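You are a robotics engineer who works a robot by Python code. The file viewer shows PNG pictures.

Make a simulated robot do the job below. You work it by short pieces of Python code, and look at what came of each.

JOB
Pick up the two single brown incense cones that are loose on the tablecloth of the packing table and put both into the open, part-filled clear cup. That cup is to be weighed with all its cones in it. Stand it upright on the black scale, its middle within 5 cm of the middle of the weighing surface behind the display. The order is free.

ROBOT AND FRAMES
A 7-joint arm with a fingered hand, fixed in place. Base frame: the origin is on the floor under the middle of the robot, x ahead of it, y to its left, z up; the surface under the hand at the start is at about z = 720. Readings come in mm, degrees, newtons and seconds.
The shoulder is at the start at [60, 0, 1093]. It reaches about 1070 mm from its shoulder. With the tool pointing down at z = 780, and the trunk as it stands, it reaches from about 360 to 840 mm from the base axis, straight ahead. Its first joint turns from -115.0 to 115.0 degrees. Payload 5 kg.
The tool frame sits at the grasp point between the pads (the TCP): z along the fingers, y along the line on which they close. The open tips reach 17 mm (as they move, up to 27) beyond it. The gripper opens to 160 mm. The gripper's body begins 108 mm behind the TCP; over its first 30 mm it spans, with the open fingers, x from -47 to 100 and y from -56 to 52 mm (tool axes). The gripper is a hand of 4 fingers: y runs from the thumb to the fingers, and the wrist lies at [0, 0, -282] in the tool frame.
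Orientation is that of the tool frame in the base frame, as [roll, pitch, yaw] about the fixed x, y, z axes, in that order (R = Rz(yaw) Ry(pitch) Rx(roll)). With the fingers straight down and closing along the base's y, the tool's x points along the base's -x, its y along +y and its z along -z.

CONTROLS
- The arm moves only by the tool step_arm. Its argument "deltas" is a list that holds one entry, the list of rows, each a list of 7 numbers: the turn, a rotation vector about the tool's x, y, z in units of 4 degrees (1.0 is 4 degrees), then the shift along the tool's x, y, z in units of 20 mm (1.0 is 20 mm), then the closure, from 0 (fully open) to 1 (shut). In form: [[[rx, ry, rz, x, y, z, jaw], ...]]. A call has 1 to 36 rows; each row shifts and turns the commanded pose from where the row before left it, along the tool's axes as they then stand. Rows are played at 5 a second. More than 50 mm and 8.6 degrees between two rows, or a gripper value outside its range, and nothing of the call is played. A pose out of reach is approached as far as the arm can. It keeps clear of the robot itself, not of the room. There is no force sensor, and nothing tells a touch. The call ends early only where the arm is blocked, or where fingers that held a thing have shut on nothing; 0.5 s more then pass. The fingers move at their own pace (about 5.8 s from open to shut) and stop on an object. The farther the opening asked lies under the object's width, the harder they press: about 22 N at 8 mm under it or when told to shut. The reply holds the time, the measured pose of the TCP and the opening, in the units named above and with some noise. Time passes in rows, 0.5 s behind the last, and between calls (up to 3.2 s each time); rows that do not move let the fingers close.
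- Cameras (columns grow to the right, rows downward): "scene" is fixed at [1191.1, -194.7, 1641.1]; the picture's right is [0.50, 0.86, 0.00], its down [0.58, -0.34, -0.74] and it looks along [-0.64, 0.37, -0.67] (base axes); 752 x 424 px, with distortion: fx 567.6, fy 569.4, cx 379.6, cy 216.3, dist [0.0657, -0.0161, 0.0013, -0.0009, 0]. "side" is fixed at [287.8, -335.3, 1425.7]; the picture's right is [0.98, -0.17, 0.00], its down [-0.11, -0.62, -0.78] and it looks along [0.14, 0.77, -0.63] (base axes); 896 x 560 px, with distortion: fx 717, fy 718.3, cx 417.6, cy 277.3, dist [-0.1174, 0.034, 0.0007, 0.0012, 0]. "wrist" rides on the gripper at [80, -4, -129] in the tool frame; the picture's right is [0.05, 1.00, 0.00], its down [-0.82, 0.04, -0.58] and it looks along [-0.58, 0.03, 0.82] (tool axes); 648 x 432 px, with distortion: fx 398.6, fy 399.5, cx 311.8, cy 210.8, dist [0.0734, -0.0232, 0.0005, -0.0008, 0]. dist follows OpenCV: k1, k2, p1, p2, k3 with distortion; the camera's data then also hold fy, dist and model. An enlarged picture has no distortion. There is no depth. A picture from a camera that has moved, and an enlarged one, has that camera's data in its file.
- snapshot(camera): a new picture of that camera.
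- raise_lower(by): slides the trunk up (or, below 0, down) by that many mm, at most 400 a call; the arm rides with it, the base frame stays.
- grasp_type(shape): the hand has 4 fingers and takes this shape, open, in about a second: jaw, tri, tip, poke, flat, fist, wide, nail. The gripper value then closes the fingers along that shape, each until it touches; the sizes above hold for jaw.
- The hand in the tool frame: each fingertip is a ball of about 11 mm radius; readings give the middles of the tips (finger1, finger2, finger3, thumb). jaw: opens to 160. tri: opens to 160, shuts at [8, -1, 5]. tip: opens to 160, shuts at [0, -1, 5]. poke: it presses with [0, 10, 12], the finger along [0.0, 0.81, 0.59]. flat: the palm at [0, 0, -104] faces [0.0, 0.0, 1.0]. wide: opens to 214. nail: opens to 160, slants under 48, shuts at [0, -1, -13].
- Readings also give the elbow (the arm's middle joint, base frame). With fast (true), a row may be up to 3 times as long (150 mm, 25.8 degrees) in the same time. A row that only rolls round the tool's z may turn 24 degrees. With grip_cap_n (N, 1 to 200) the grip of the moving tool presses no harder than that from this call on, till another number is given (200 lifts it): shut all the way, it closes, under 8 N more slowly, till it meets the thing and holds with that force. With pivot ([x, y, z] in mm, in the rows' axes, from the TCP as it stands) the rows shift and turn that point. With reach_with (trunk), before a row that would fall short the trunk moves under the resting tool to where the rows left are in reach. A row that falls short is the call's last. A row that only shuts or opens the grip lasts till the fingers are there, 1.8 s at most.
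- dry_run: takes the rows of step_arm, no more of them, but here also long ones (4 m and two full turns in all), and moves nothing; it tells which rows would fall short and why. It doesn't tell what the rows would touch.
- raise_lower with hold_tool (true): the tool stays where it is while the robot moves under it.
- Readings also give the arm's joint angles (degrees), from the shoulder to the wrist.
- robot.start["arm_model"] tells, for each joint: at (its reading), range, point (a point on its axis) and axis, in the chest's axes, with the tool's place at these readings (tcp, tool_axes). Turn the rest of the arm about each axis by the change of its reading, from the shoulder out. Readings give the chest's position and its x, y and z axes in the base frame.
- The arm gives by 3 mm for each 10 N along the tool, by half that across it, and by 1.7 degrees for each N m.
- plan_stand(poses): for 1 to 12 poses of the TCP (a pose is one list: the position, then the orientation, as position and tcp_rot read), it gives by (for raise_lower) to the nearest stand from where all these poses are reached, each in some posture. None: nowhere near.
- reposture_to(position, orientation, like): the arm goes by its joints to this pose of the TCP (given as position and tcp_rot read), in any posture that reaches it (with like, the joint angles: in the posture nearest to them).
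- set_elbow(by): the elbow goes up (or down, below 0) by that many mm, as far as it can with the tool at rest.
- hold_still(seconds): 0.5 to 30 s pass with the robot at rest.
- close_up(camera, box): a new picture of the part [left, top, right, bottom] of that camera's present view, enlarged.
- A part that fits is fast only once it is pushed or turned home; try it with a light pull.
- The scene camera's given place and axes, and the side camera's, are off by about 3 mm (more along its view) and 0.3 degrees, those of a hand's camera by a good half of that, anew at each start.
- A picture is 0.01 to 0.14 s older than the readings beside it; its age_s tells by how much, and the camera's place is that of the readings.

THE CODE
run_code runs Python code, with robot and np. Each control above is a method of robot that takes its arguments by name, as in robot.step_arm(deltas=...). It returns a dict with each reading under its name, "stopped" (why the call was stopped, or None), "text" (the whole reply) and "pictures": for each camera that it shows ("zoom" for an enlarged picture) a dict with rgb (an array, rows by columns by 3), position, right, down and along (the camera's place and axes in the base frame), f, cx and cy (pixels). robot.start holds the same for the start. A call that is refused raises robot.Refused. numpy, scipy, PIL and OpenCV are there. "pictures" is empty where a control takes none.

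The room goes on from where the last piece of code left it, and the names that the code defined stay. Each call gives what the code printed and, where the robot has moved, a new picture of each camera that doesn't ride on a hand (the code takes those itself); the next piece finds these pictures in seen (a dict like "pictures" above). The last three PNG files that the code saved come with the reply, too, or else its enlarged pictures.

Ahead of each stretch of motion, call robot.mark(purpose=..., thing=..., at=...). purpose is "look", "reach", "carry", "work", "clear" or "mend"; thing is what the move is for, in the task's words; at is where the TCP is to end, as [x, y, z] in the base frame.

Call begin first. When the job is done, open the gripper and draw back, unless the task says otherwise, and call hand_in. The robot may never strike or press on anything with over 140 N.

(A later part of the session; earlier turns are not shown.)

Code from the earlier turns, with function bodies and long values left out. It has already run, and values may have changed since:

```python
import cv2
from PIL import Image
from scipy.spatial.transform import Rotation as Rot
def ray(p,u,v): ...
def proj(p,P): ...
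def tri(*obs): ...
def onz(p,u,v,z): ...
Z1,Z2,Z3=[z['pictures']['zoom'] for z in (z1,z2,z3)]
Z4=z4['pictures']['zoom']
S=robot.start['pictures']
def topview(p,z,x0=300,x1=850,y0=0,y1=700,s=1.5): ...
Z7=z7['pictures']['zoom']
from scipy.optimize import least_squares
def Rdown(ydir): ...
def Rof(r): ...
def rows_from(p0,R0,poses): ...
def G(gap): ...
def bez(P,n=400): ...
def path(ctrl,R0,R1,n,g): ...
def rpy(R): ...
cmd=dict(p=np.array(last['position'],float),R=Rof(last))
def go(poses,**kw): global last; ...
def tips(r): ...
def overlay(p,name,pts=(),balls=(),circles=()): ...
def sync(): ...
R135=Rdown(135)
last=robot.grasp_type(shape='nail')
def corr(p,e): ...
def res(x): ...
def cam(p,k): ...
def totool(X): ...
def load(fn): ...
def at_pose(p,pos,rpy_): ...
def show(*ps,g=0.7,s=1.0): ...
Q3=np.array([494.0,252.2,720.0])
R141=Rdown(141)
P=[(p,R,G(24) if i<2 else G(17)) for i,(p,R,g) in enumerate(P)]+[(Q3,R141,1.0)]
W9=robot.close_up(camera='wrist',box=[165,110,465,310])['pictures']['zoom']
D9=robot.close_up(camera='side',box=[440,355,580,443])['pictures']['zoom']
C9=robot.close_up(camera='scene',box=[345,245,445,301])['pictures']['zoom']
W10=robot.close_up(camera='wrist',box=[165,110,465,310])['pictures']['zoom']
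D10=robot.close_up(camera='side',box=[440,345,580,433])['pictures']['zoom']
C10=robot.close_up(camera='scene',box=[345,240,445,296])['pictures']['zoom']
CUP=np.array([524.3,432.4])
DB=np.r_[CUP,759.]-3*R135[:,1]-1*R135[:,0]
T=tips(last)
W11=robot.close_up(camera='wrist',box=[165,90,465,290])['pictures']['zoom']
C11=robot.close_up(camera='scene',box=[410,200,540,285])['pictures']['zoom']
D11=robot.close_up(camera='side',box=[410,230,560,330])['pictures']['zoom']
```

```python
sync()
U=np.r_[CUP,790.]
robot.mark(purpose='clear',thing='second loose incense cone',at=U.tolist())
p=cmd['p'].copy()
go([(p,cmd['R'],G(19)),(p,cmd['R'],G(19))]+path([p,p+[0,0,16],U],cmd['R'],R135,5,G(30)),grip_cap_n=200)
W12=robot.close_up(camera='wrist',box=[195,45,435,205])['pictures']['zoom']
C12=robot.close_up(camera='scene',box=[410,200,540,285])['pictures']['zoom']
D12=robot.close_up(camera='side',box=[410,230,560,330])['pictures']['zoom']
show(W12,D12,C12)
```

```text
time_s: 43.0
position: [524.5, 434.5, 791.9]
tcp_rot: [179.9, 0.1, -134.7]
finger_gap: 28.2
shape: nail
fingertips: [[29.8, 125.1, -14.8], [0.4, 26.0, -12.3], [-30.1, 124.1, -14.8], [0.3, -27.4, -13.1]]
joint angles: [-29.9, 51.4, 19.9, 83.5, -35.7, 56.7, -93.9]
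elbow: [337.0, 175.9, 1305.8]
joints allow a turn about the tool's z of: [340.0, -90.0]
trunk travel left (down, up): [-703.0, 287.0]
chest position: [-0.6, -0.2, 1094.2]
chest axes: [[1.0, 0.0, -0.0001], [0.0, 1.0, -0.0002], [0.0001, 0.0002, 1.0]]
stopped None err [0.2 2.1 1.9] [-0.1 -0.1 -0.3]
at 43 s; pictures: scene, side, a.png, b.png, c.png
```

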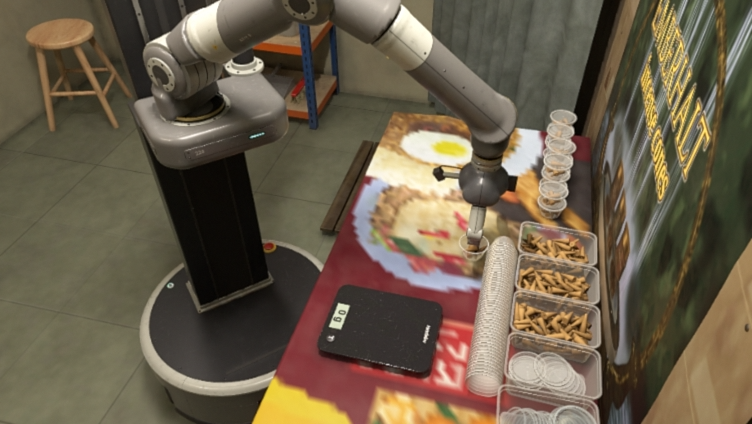

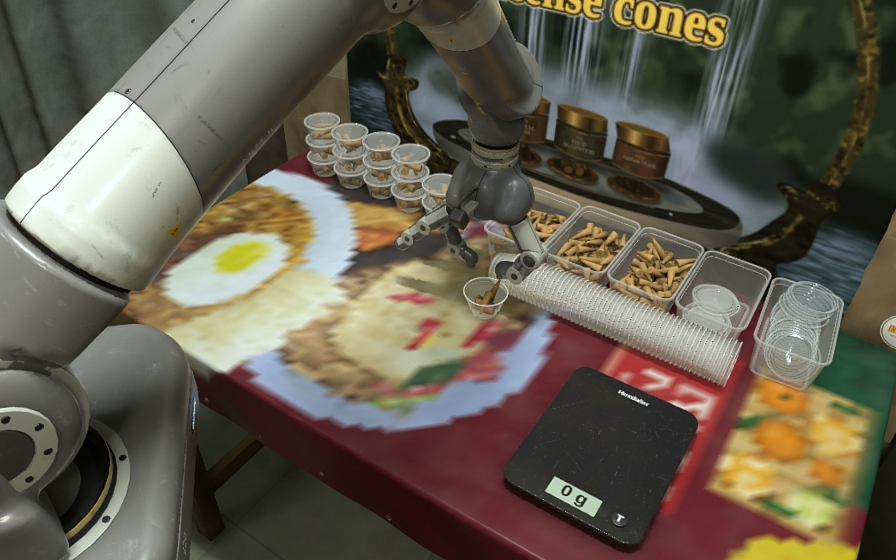

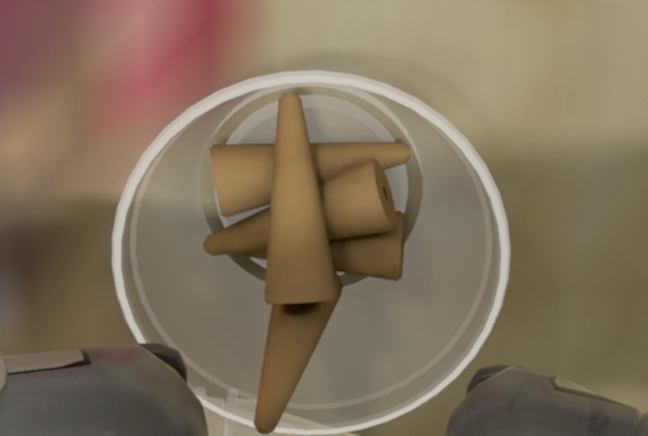

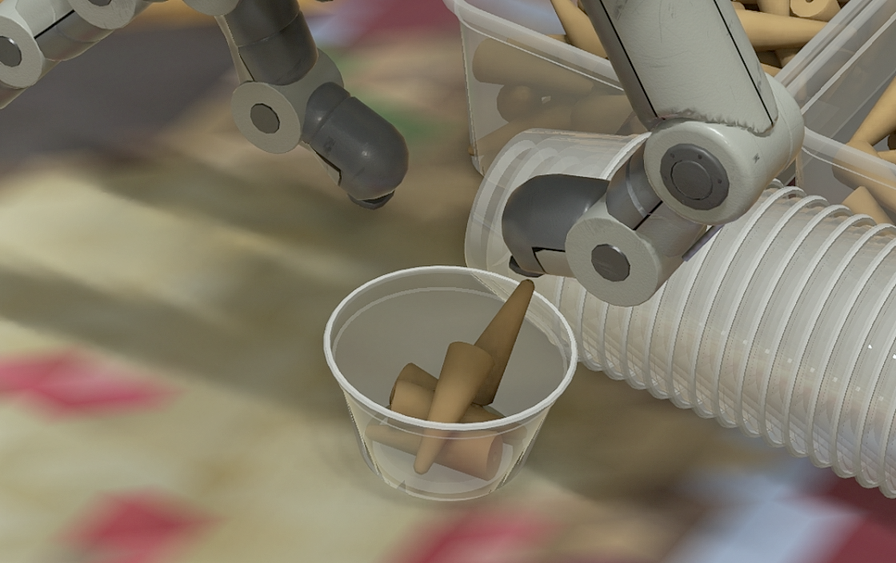

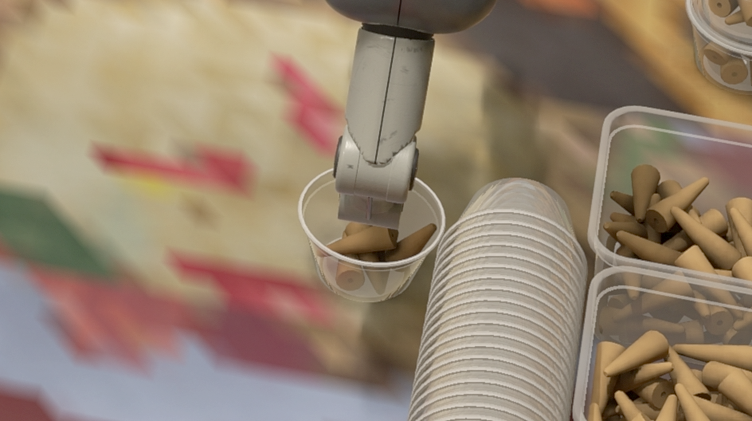

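```python
def fitrim(obs,x0):
    def r(q):
        out=[]
        for p,u,v in obs:
            o,d=ray(p,u,v);X=o+d*(q[2]-o[2])/d[2];out.append(np.hypot(*(X[:2]-q[:2]))-q[3])
        return out
    s=least_squares(r,x0);return s.x.round(1),np.round(s.fun,1)
a,b,c=cam(W12,'w'),cam(D12,'s'),cam(C12,'c')
f=fitrim([(a,117,252),(a,505,245),(a,315,77),(a,320,430),(b,327,342),(b,574,352),(b,445,268),(b,455,426),(c,300,208),(c,444,218),(c,372,264)],[524,432,754,31.5]);print(f)
e=onz(cam(W11,'w'),428,365,762);print('sleeve end along/across',((e-np.r_[f[0][:2],0])@R135).round(1))
CUP=f[0][:2]
R143=Rdown(143)
CG=np.r_[CUP,747.]+1.0*R143[:,0]
robot.mark(purpose='reach',thing='open clear cup with the cones',at=CG.round(1).tolist())
last=robot.grasp_type(shape='jaw');print(last['text'])
sync()
Pre=CG+[0,0,25]
go(path([cmd['p'],Pre+[0,0,8],Pre],cmd['R'],R143,8,G(80)))
T=tips(last);print(T.round(1))
W13=robot.snapshot(camera='wrist')['pictures']['wrist']
C13=robot.close_up(camera='scene',box=[400,190,560,295])['pictures']['zoom']
D13=robot.close_up(camera='side',box=[390,220,580,345])['pictures']['zoom']
show(W13,D13,C13)
```

```text
(array([524.4, 431.9, 754.9,  31.8]), array([ 0.7, -0. , -0.4,  0.8,  0.3, -0.6, -0.7,  0.1,  0.1,  0.1, -0.3]))
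sleeve end along/across [ -31.6   18.9 -762. ]
time_s: 43.9
position: [524.3, 433.5, 792.1]
tcp_rot: [179.9, 0.1, -134.7]
finger_gap: 158.4
shape: jaw
fingertips: [[29.2, 92.2, 5.4], [0.0, 84.8, 7.0], [-29.8, 91.3, 5.7], [0.7, -89.5, 5.0]]
joint angles: [-29.9, 51.5, 19.8, 83.4, -35.8, 56.8, -93.9]
elbow: [335.8, 174.6, 1305.5]
trunk travel left (down, up): [-703.0, 287.0]
chest position: [-0.6, -0.2, 1094.2]
chest axes: [[1.0, 0.0, -0.0001], [0.0, 1.0, -0.0002], [0.0001, 0.0002, 1.0]]
time_s: 46.0
position: [523.1, 431.5, 771.7]
tcp_rot: [-180.0, -0.1, -127.3]
finger_gap: 79.2
shape: jaw
fingertips: [[29.8, 49.4, 6.9], [0.1, 48.9, 6.5], [-30.5, 49.4, 5.7], [-0.3, -52.6, 4.1]]
joint angles: [-29.1, 53.5, 20.8, 83.6, -37.5, 55.1, -99.4]
elbow: [344.8, 175.3, 1295.9]
joints allow a turn about the tool's z of: [350.0, -80.0]
trunk travel left (down, up): [-703.0, 287.0]
chest position: [-0.7, -0.1, 1094.2]
chest axes: [[1.0, 0.0, 0.0], [0.0, 1.0, -0.0003], [0.0, 0.0003, 1.0]]
stopped None err [-0.7  0.4 -0.3] [-0.   0.1  0.3]
[[465.7 437.7 764.9]
 [484.1 461.  765.2]
 [502.3 485.7 765.9]
 [565.1 399.9 767.6]]
at 46 s; pictures: scene, side, a.png, b.png, c.png
```

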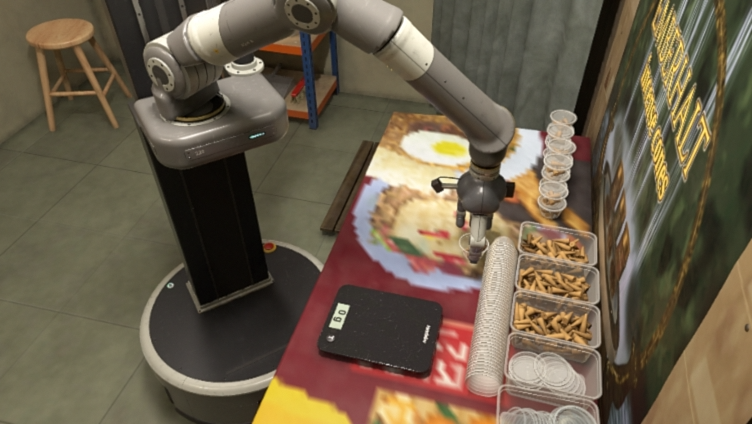

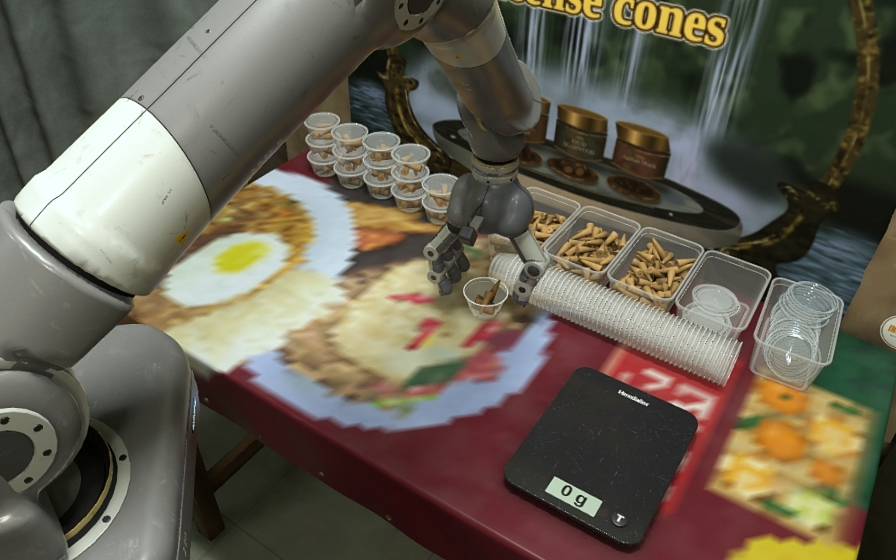

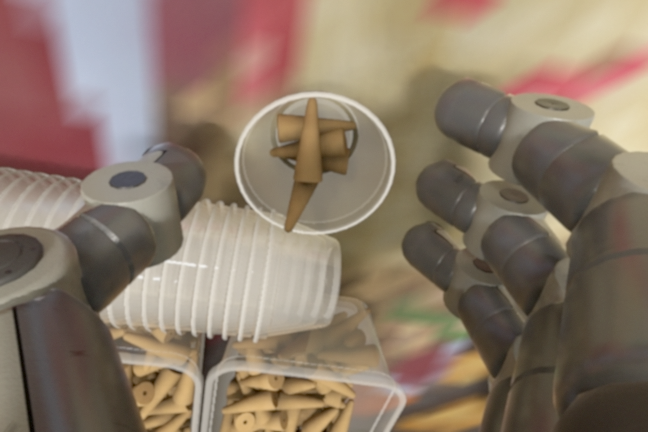

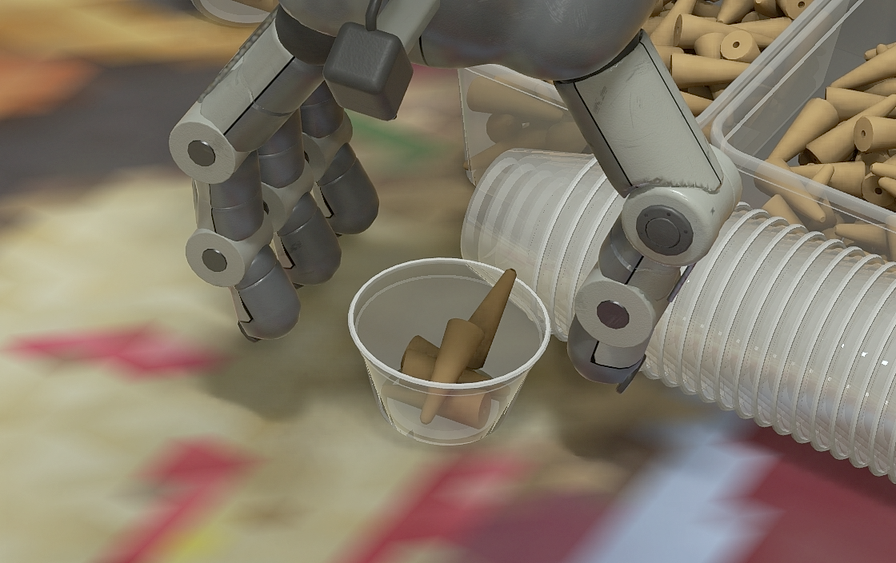

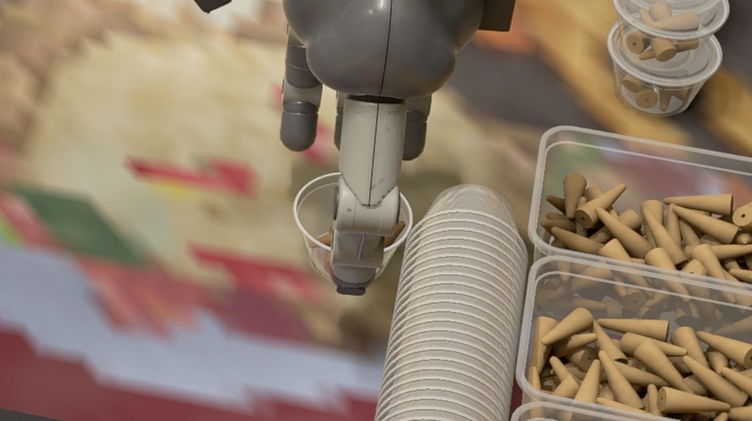

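```python
sync()
robot.mark(purpose='reach',thing='open clear cup with the cones',at=CG.round(1).tolist())
go(path([cmd['p'],CG],cmd['R'],R143,5,G(80))+[(CG,R143,1.0)],grip_cap_n=4)
T=tips(last);print(T.round(1))
W14=robot.close_up(camera='wrist',box=[135,60,495,300])['pictures']['zoom']
C14=robot.close_up(camera='scene',box=[400,190,560,295])['pictures']['zoom']
D14=robot.close_up(camera='side',box=[390,220,580,345])['pictures']['zoom']
show(W14,D14,C14)
```

```text
time_s: 50.3
position: [523.9, 430.8, 746.5]
tcp_rot: [-179.9, 0.0, -127.0]
finger_gap: 38.9
shape: jaw
fingertips: [[30.1, 11.2, 5.7], [0.4, 36.0, 6.8], [-29.8, 24.0, 6.8], [-0.6, -38.5, 3.7]]
joint angles: [-29.4, 56.0, 20.3, 83.0, -37.8, 52.9, -98.7]
elbow: [351.3, 182.3, 1276.4]
joints allow a turn about the tool's z of: [350.0, -80.0]
trunk travel left (down, up): [-703.0, 287.0]
chest position: [-0.6, -0.1, 1094.2]
chest axes: [[1.0, 0.0, -0.0001], [0.0, 1.0, -0.0002], [0.0001, 0.0002, 1.0]]
stopped None err [ 0.1 -0.3 -0.5] [0.1 0.  0. ]
[[496.8 413.5 740.8]
 [494.9 452.1 739.6]
 [522.7 469.  739.7]
 [555.  408.1 742.9]]
at 50 s; pictures: scene, side, a.png, b.png, c.png
```

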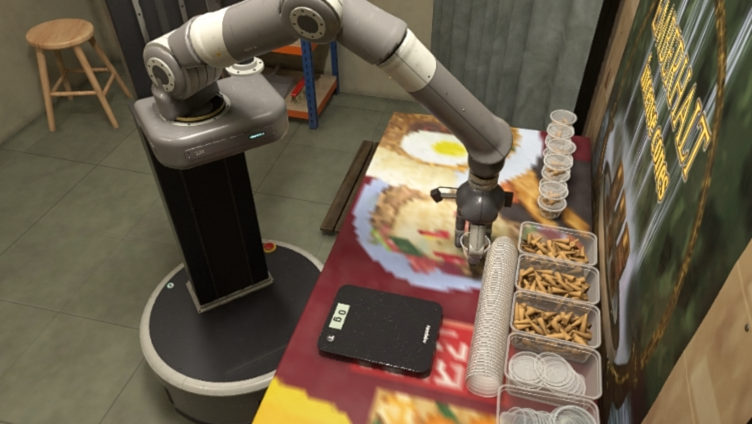

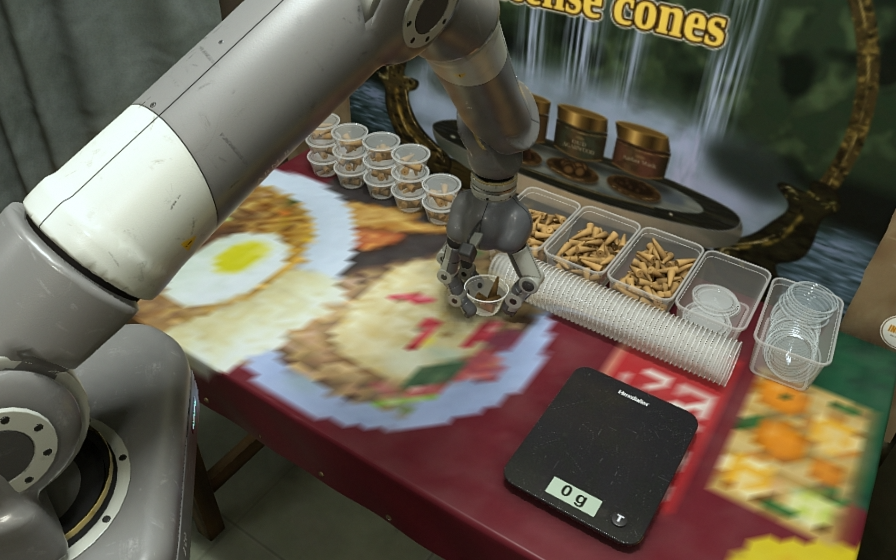

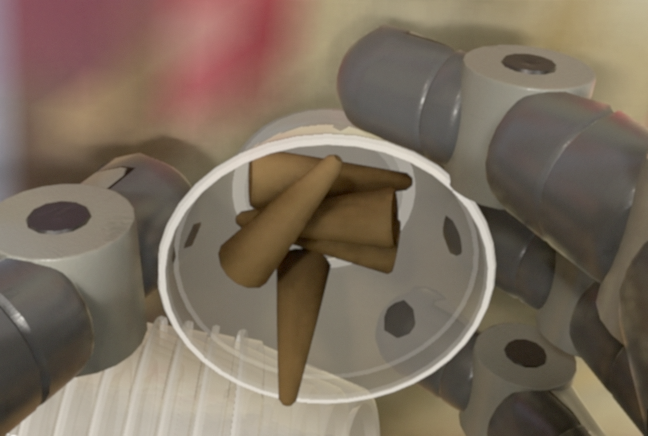

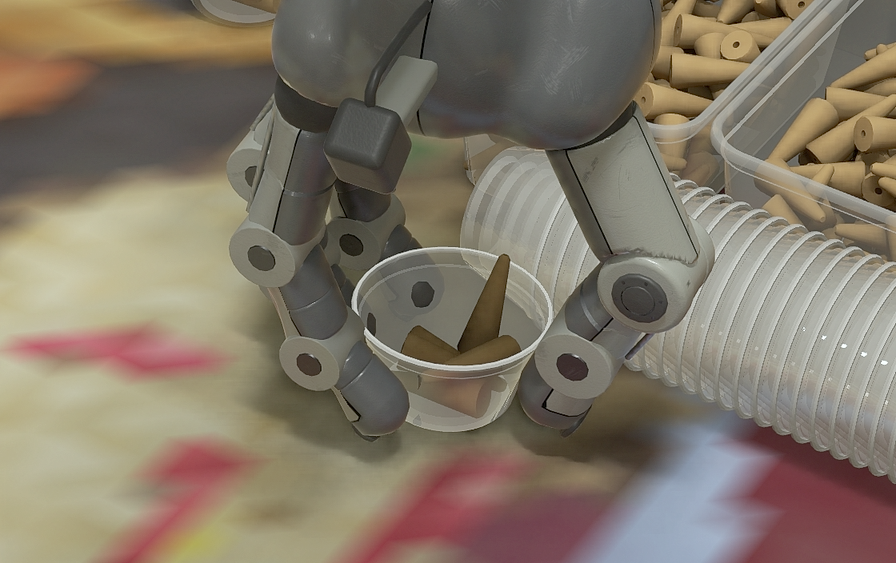

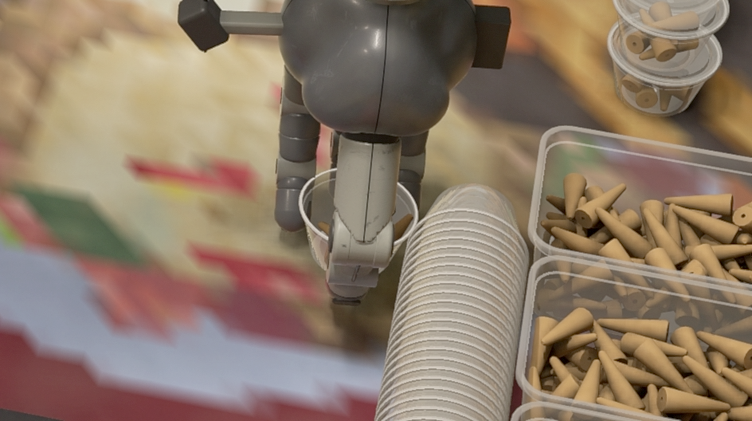

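```python
def fitcup(rim,bot,x0):
    def geo(q):
        n=Rot.from_rotvec([q[3],q[4],0],degrees=True).apply([0,0,1]);return q[:3],n
    def r(q):
        c,n=geo(q);out=[]
        for obs,cc,rad in((rim,c,31.8),(bot,c-34.5*n,22.3)):
            for p,u,v in obs:
                o,d=ray(p,u,v);X=o+d*((cc-o)@n)/(d@n);out.append(np.linalg.norm(X-cc)-rad)
        return out
    s=least_squares(r,np.r_[x0,0,0]);c,n=geo(s.x);return c,n,np.round(s.fun,1)
a,b,c=cam(W14,'w'),cam(D14,'s'),cam(C14,'c')
cc,nn,rr=fitcup([(a,165,265),(a,490,265),(a,330,139),(a,330,401),(a,215,178),(b,354,305),(b,551,313),(b,445,248),(b,455,368),(c,301,200),(c,417,215),(c,330,170)],[],[526,434,756])
print(cc.round(1),nn.round(3),np.degrees(np.arccos(nn[2])),rr,totool(cc),(nn@Rof(last)).round(3))
def drawcup(p,cc,nn,name):
    im=np.ascontiguousarray((255*(p['rgb']/255.)**0.7).astype(np.uint8));u=np.cross(nn,[1,0,0]);u/=np.linalg.norm(u);v=np.cross(nn,u);t=np.linspace(0,2*np.pi,40)[:,None]
    for c0,r in((cc,31.8),(cc-34.5*nn,22.3)):
        for x,y in proj(p,c0+r*(np.cos(t)*u+np.sin(t)*v)): cv2.circle(im,(int(round(x)),int(round(y))),1,(255,0,255),-1)
    Image.fromarray(im).save(name)
drawcup(a,cc,nn,'a.png');drawcup(b,cc,nn,'b.png');drawcup(c,cc,nn,'c.png')
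```

```text
[525.7 434.2 758.9] [0.02  0.035 0.999] 2.3009619557782237 [ 0.1 -0.8  0.1  0.4 -0.1  0.2 -0.5 -0.3  0.  -0.2  0.2  0.3] [ -3.7   0.6 -12.4] [-0.04   0.003 -0.999]
at 50 s; pictures: a.png, b.png, c.png
```

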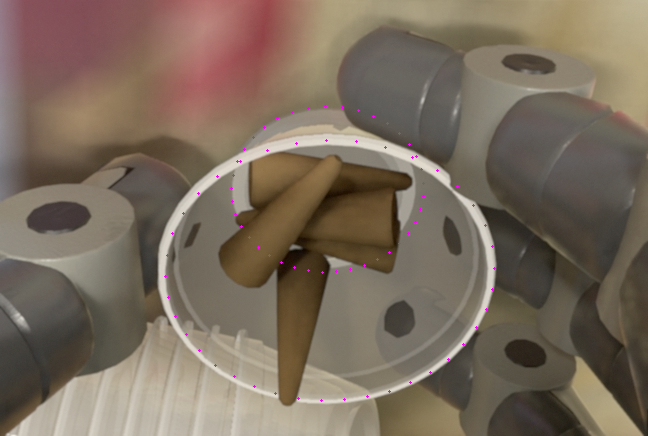

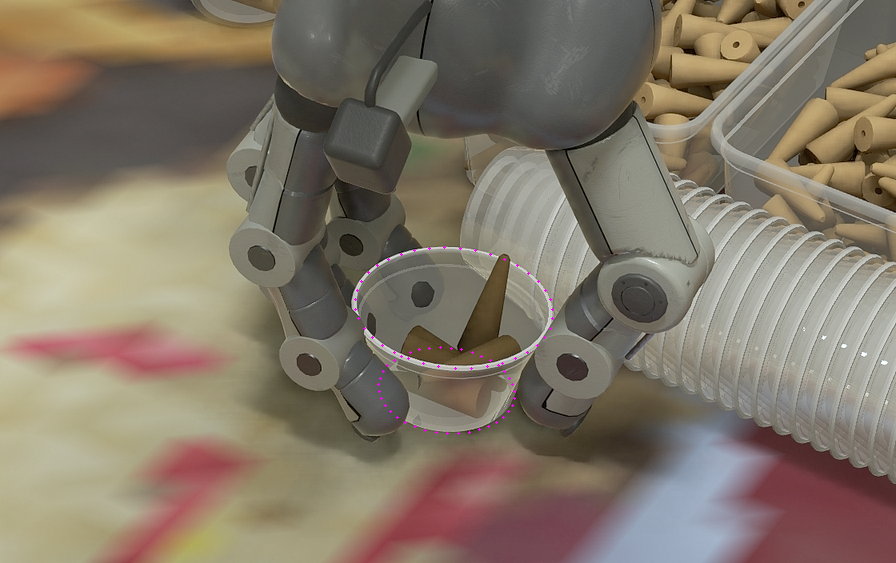

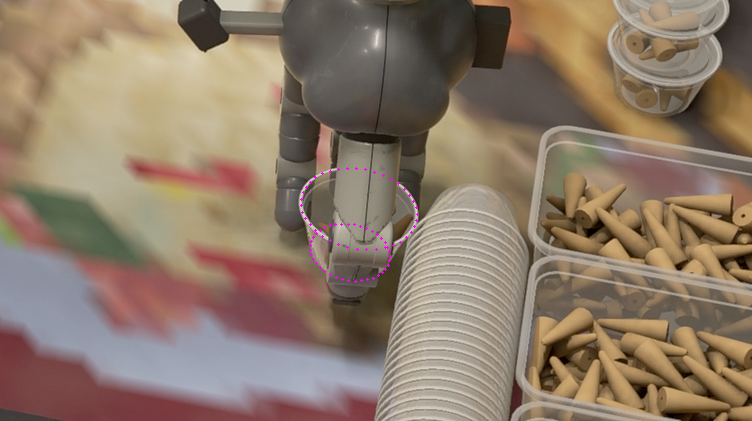

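```python
last=robot.hold_still(seconds=0.5);print(last['text'])
W15=robot.close_up(camera='wrist',box=[135,60,495,300])['pictures']['zoom']
D15=robot.close_up(camera='side',box=[390,220,580,345])['pictures']['zoom']
drawcup(cam(W15,'w'),cc,nn,'a.png');drawcup(cam(D15,'s'),cc,nn,'b.png')
```

```text
time_s: 50.8
position: [523.9, 430.8, 746.5]
tcp_rot: [-179.9, 0.0, -127.0]
finger_gap: 38.9
shape: jaw
fingertips: [[30.1, 11.2, 5.7], [0.0, 35.2, 5.7], [-29.8, 24.0, 6.8], [-0.6, -38.5, 3.7]]
joint angles: [-29.4, 56.0, 20.3, 83.0, -37.8, 52.9, -98.7]
elbow: [351.3, 182.3, 1276.4]
trunk travel left (down, up): [-703.0, 287.0]
chest position: [-0.6, -0.1, 1094.2]
chest axes: [[1.0, 0.0, -0.0001], [0.0, 1.0, -0.0002], [0.0001, 0.0002, 1.0]]
at 51 s; pictures: scene, side, a.png, b.png
```

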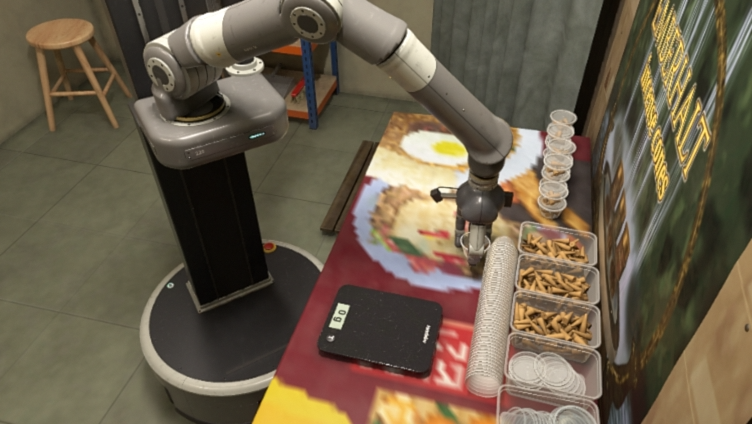

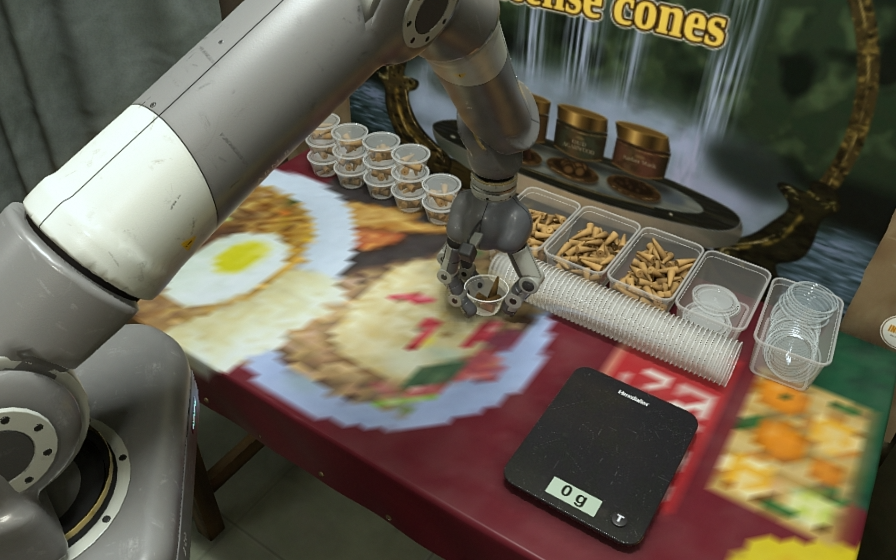

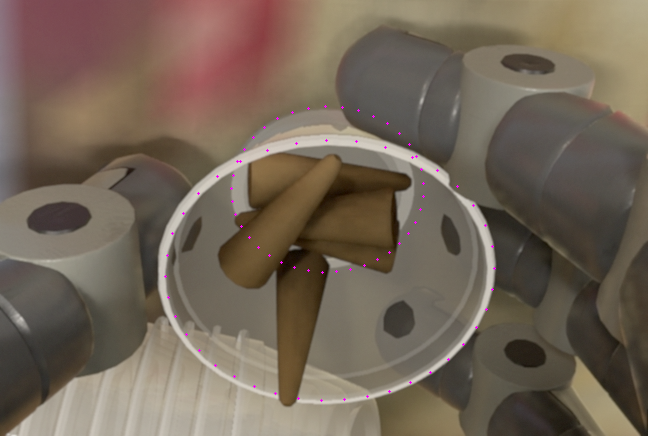

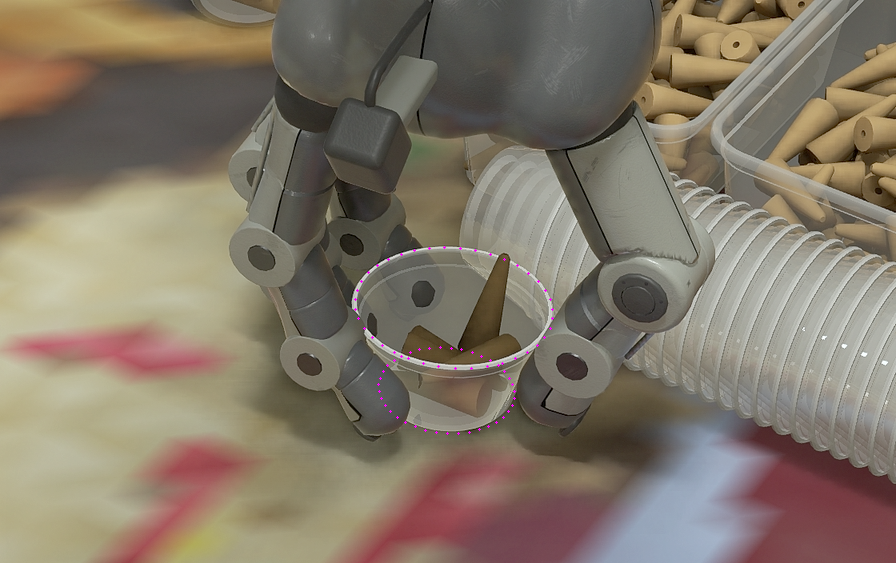

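```python
cor=np.array([tri((cam(Z3,'s'),*a),(cam(Z4,'c'),*b))[0] for a,b in (((385,35),(549,114)),((712,178),(490,366)),((540,528),(92,278)),((178,322),(185,46)))])
dsp=np.array([tri((cam(Z3,'s'),*a),(cam(Z4,'c'),*b))[0] for a,b in (((321,329),(216,125)),((449,396),(184,208)))])
MID=(cor[:2].mean(0)+dsp.mean(0))/2
print(cor,cor.mean(0),dsp,'middle behind display',MID)
sync()
off=(cc-17*nn)[:2]-cmd['p'][:2]
SP=np.r_[MID[:2]-[1.5,1.5]-off,774.]
robot.mark(purpose='carry',thing='open clear cup with the cones onto the black scale',at=[round(SP[0],1),round(SP[1],1),761.])
go(path([cmd['p'],cmd['p']+25*R143[:,0]+[0,0,60],SP+[-8,25,35],SP],cmd['R'],R143,20,1.0))
W16=robot.close_up(camera='wrist',box=[135,60,495,300])['pictures']['zoom']
D16=robot.close_up(camera='side',box=[500,345,720,483])['pictures']['zoom']
C16=robot.close_up(camera='scene',box=[305,270,485,380])['pictures']['zoom']
cc2=np.array(last['position'])+Rof(last)@[-3.7,0.6,-12.4];nn2=Rof(last)@[-0.04,0.003,-0.999]
drawcup(cam(W16,'w'),cc2,nn2,'a.png');drawcup(cam(D16,'s'),cc2,nn2,'b.png');drawcup(cam(C16,'c'),cc2,nn2,'c.png')
```

```text
[[616.9 286.3 737.5]
 [736.5 166.2 738.1]
 [582.6  13.4 736.5]
 [464.9 131.2 740. ]] [600.225 149.275 738.025] [[526.1 118.6 738.3]
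 [568.6  76.1 738.7]] middle behind display [612.025 161.8   738.15 ]
time_s: 55.2
position: [610.9, 157.0, 774.0]
tcp_rot: [-179.9, 0.0, -127.0]
finger_gap: 39.0
shape: jaw
fingertips: [[30.0, 10.1, 7.2], [0.0, 35.2, 5.7], [-29.8, 24.0, 6.8], [-0.6, -38.5, 3.7]]
joint angles: [-0.7, 46.4, 20.2, 97.6, -35.1, 46.8, -122.5]
elbow: [363.8, 16.1, 1333.2]
joints allow a turn about the tool's z of: [360.0, -60.0]
trunk travel left (down, up): [-703.0, 287.0]
chest position: [-0.6, -0.3, 1094.2]
chest axes: [[1.0, 0.0, -0.0001], [0.0, 1.0, -0.0001], [0.0001, 0.0001, 1.0]]
stopped None err [ 1.8 -0.5  0. ] [0.1 0.  0. ]
at 55 s; pictures: scene, side, a.png, b.png, c.png
```

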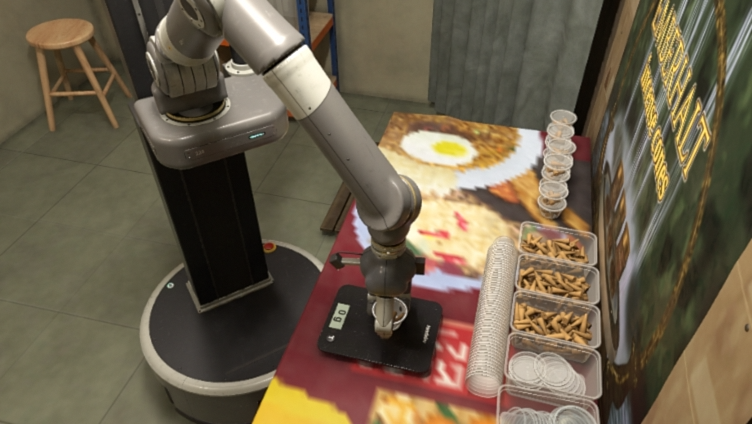

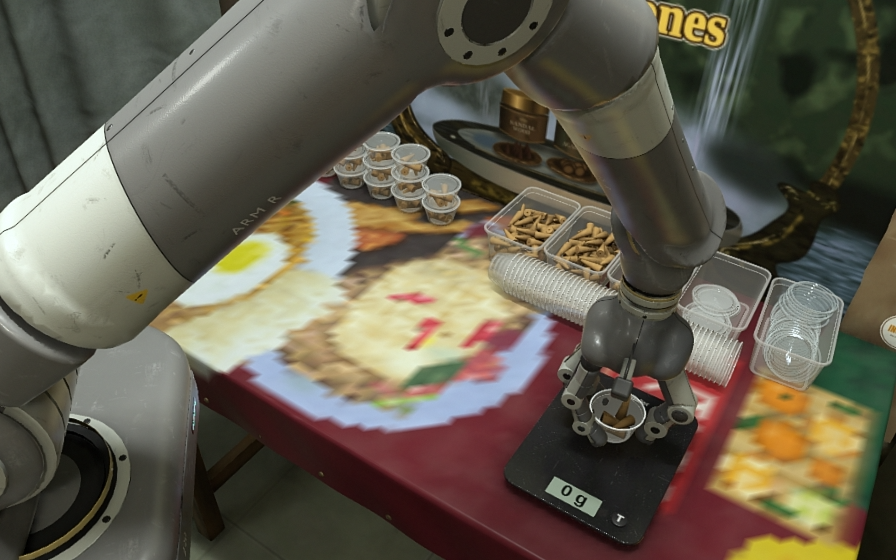

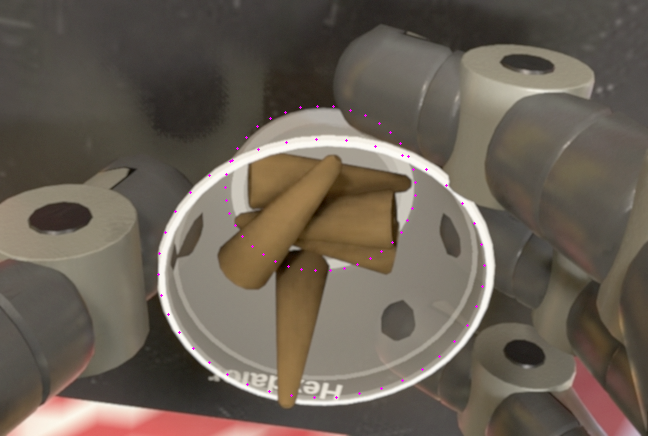

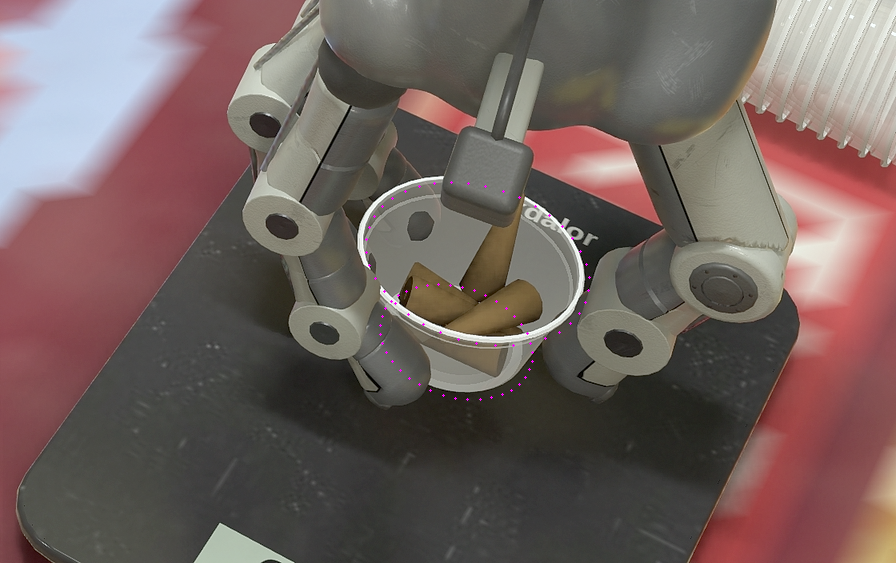

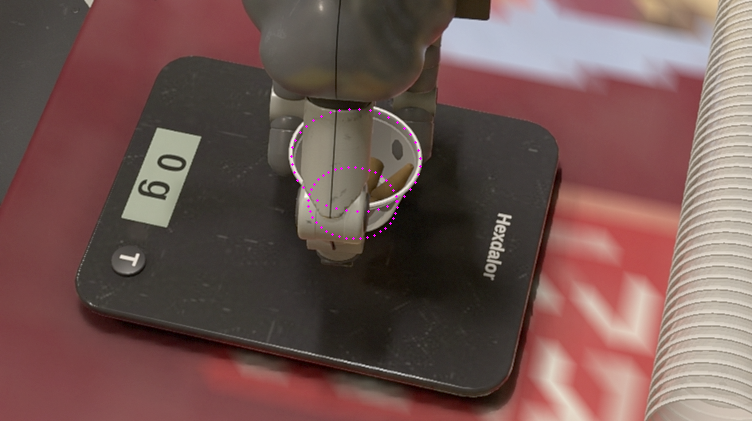

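```python
sync()
Sd=cmd['p']+[0,0,-14.0]
robot.mark(purpose='carry',thing='open clear cup with the cones onto the black scale',at=Sd.round(1).tolist())
go(path([cmd['p'],Sd],cmd['R'],cmd['R'],6,1.0))
W17=robot.close_up(camera='wrist',box=[135,60,495,300])['pictures']['zoom']
D17=robot.close_up(camera='side',box=[490,370,730,530])['pictures']['zoom']
C17=robot.close_up(camera='scene',box=[305,270,485,380])['pictures']['zoom']
show(W17,D17,C17)
```

```text
time_s: 56.9
position: [610.3, 155.7, 760.4]
tcp_rot: [-179.9, 0.0, -127.0]
finger_gap: 38.3
shape: jaw
fingertips: [[30.0, 10.1, 7.2], [0.0, 35.2, 5.7], [-30.1, 22.6, 5.9], [-0.6, -38.5, 3.7]]
joint angles: [-1.0, 47.9, 19.7, 97.4, -35.3, 45.3, -121.6]
elbow: [374.4, 21.0, 1327.1]
joints allow a turn about the tool's z of: [360.0, -60.0]
trunk travel left (down, up): [-703.0, 287.0]
chest position: [-0.5, -0.3, 1094.2]
chest axes: [[1.0, 0.0, -0.0001], [0.0, 1.0, -0.0001], [0.0001, 0.0001, 1.0]]
stopped None err [-0.6 -1.3  0.4] [0. 0. 0.]
at 57 s; pictures: scene, side, a.png, b.png, c.png
```

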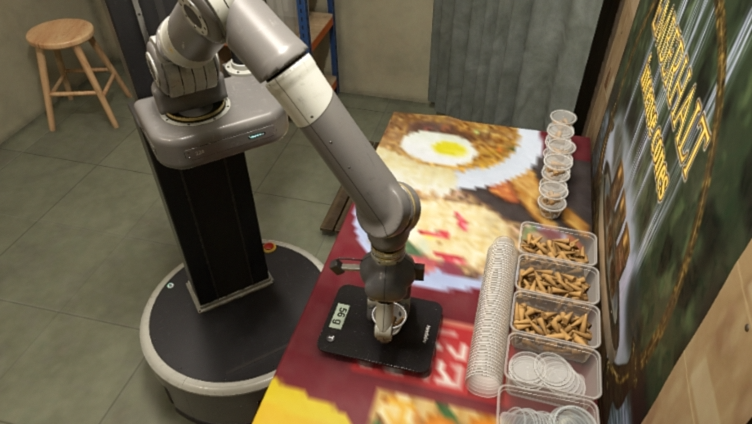

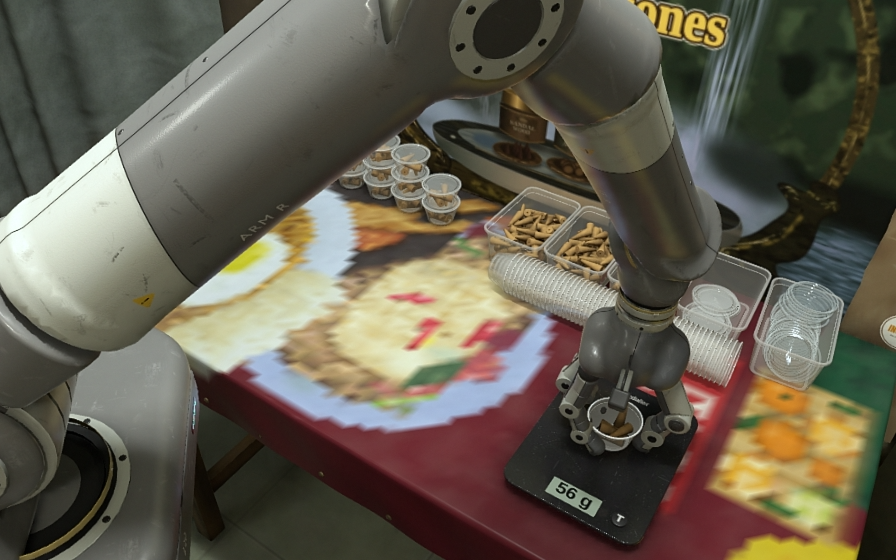

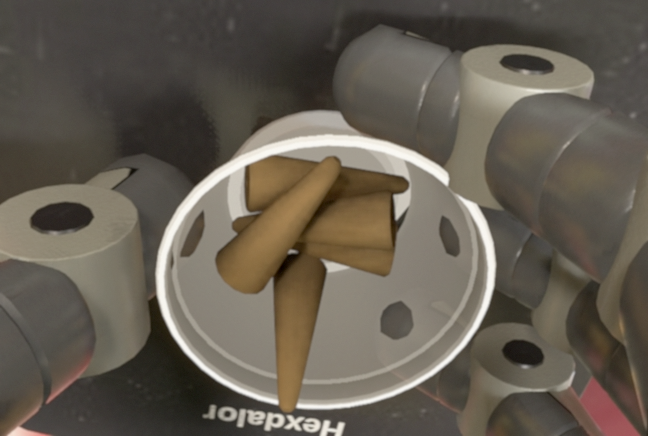

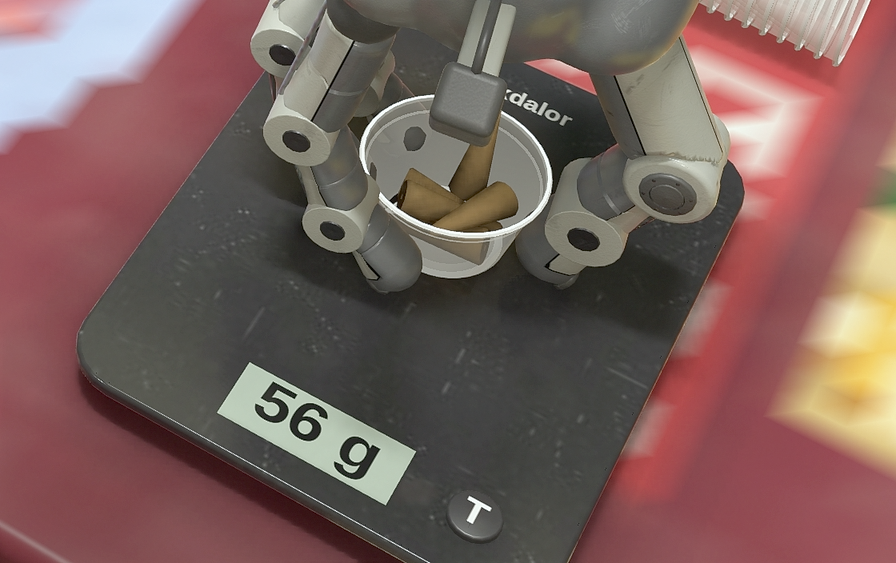

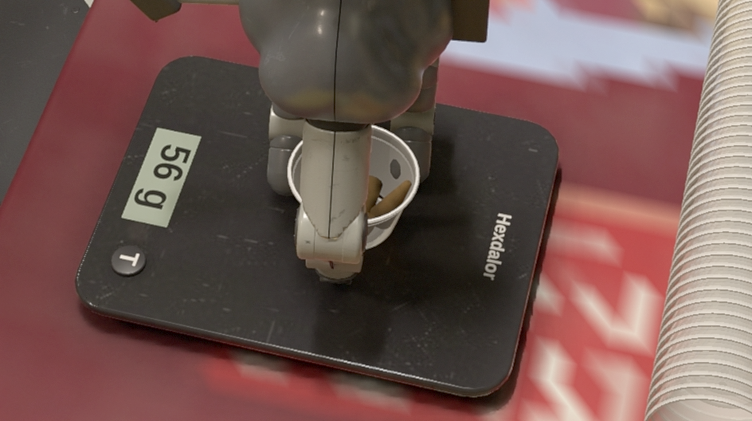

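```python
sync()
END=cmd['p']+[-45,-10,170]
robot.mark(purpose='clear',thing='open clear cup on the black scale',at=END.round(1).tolist())
go([(cmd['p'],cmd['R'],G(95))])
ft=np.array(last['fingertips'])
if ft[:3,1].min()>44 and ft[1,1]>48 and ft[3,1]<-51:
    sync()
    go(path([cmd['p'],cmd['p']+[0,0,110],END],cmd['R'],cmd['R'],12,0.0))
W18=robot.snapshot(camera='wrist')['pictures']['wrist']
D18=robot.close_up(camera='side',box=[490,370,730,530])['pictures']['zoom']
C18=robot.close_up(camera='scene',box=[305,270,485,380])['pictures']['zoom']
show(W18,D18,C18)
```

```text
time_s: 58.2
position: [610.2, 155.8, 760.8]
tcp_rot: [-179.9, 0.0, -127.0]
finger_gap: 95.0
shape: jaw
fingertips: [[30.1, 57.0, 7.1], [-0.4, 58.3, 5.6], [-29.9, 57.2, 6.7], [-0.1, -61.5, 4.2]]
joint angles: [-1.0, 47.9, 19.8, 97.4, -35.3, 45.3, -121.6]
elbow: [374.4, 21.0, 1327.1]
joints allow a turn about the tool's z of: [360.0, -60.0]
trunk travel left (down, up): [-703.0, 287.0]
chest position: [-0.6, -0.3, 1094.2]
chest axes: [[1.0, 0.0, -0.0001], [0.0, 1.0, -0.0001], [0.0001, 0.0001, 1.0]]
stopped None err [-0.1  0.1  0.4] [0. 0. 0.]
time_s: 60.9
position: [565.9, 146.9, 928.8]
tcp_rot: [180.0, 0.0, -126.7]
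finger_gap: 160.1
shape: jaw
fingertips: [[30.1, 89.1, 6.7], [-0.2, 90.8, 5.8], [-29.4, 91.2, 5.7], [0.2, -92.7, 3.9]]
joint angles: [5.2, 26.8, 26.6, 104.5, -31.2, 60.9, -131.5]
elbow: [265.3, -0.6, 1424.5]
joints allow a turn about the tool's z of: [360.0, -60.0]
trunk travel left (down, up): [-703.0, 287.0]
chest position: [-0.7, -0.3, 1094.1]
chest axes: [[1.0, 0.0, 0.0], [0.0, 1.0, -0.0001], [0.0, 0.0001, 1.0]]
stopped None err [ 0.6  1.2 -1.6] [-0.1 -0.  -0.3]
at 61 s; pictures: scene, side, a.png, b.png, c.png
```

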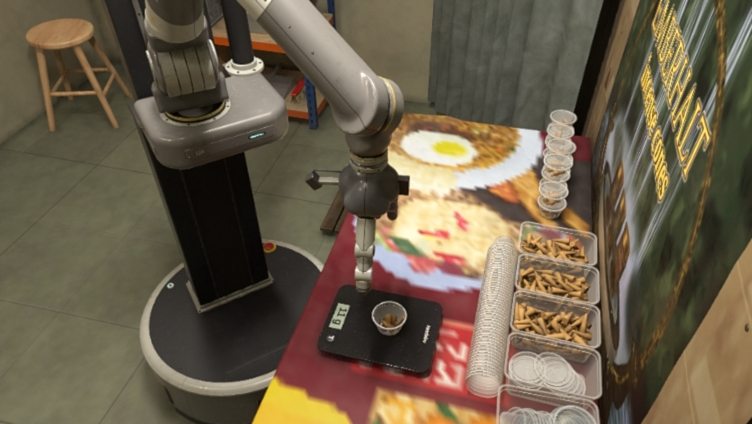

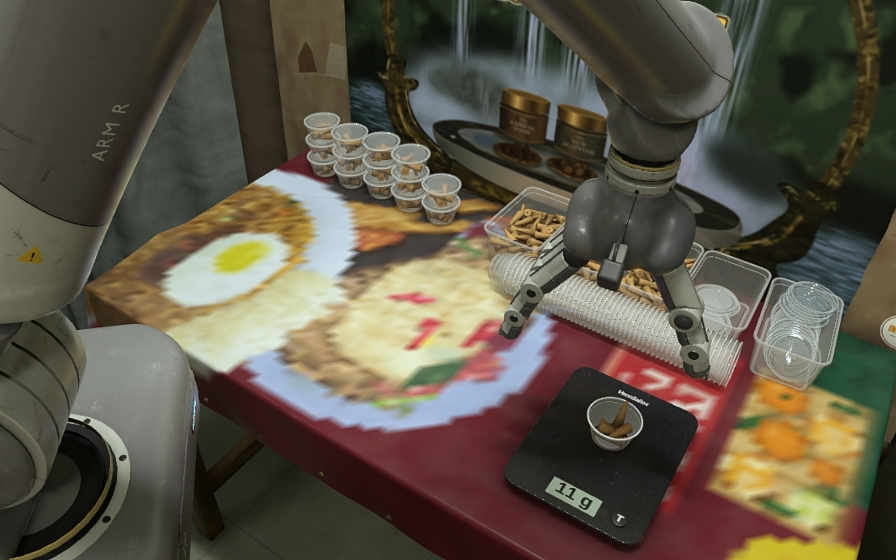

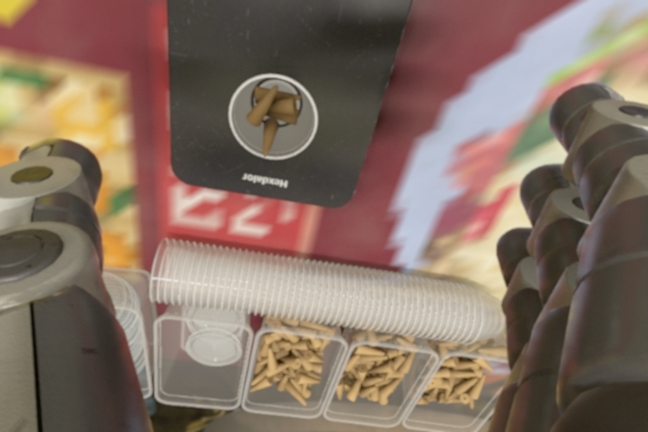

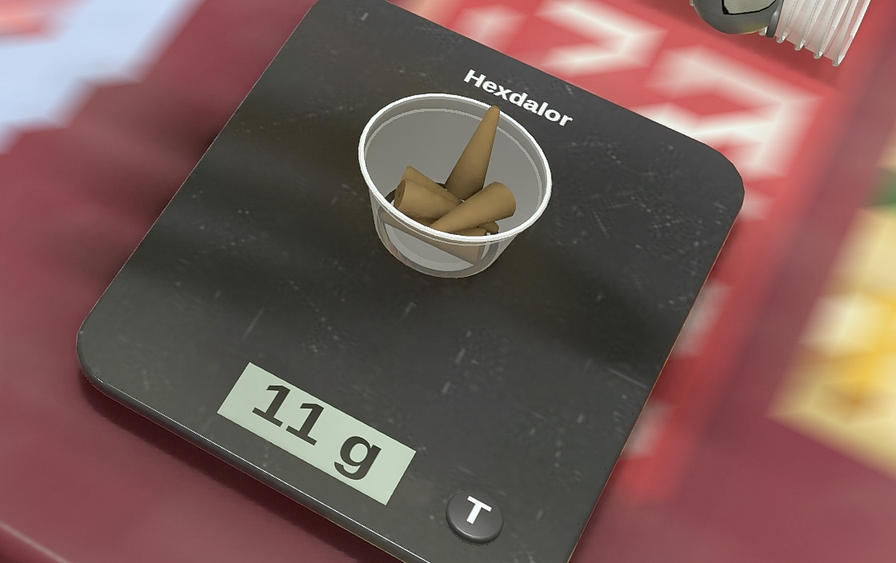

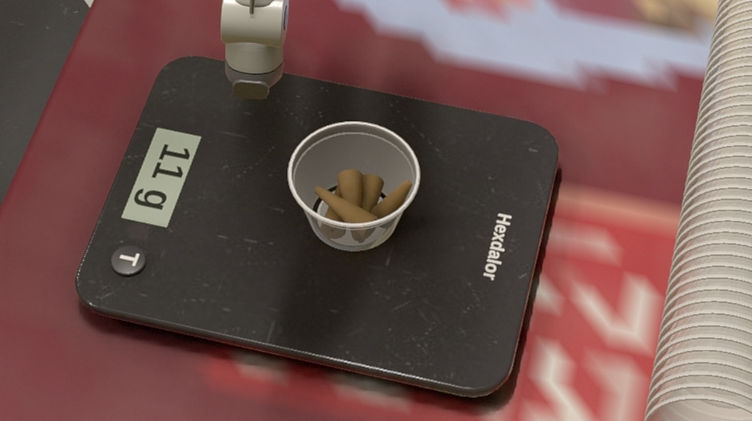

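```python
X=tri((cam(D18,'s'),455,168),(cam(C18,'c'),354,175),(cam(W18,'w'),274,117));print(X,'off middle',np.linalg.norm(X[0][:2]-MID[:2]))
W19=robot.close_up(camera='wrist',box=[195,60,357,168])['pictures']['zoom']
Z8b=robot.close_up(camera='side',box=[450,220,770,420])['pictures']['zoom']
Z7b=robot.close_up(camera='scene',box=[400,215,600,410])['pictures']['zoom']
show(W19)
Image.fromarray(((Z7['rgb'].astype(int)+Z7b['rgb'])//2).astype(np.uint8)).save('b.png')
Image.fromarray(((S['side']['rgb'].astype(int)+seen['side']['rgb'])//2).astype(np.uint8)).save('c.png')
```

```text
(array([609.9, 160.7, 770.5]), [0.9, 0.4, 1.1]) off middle 2.392827824980421
at 61 s; pictures: a.png, b.png, c.png
```

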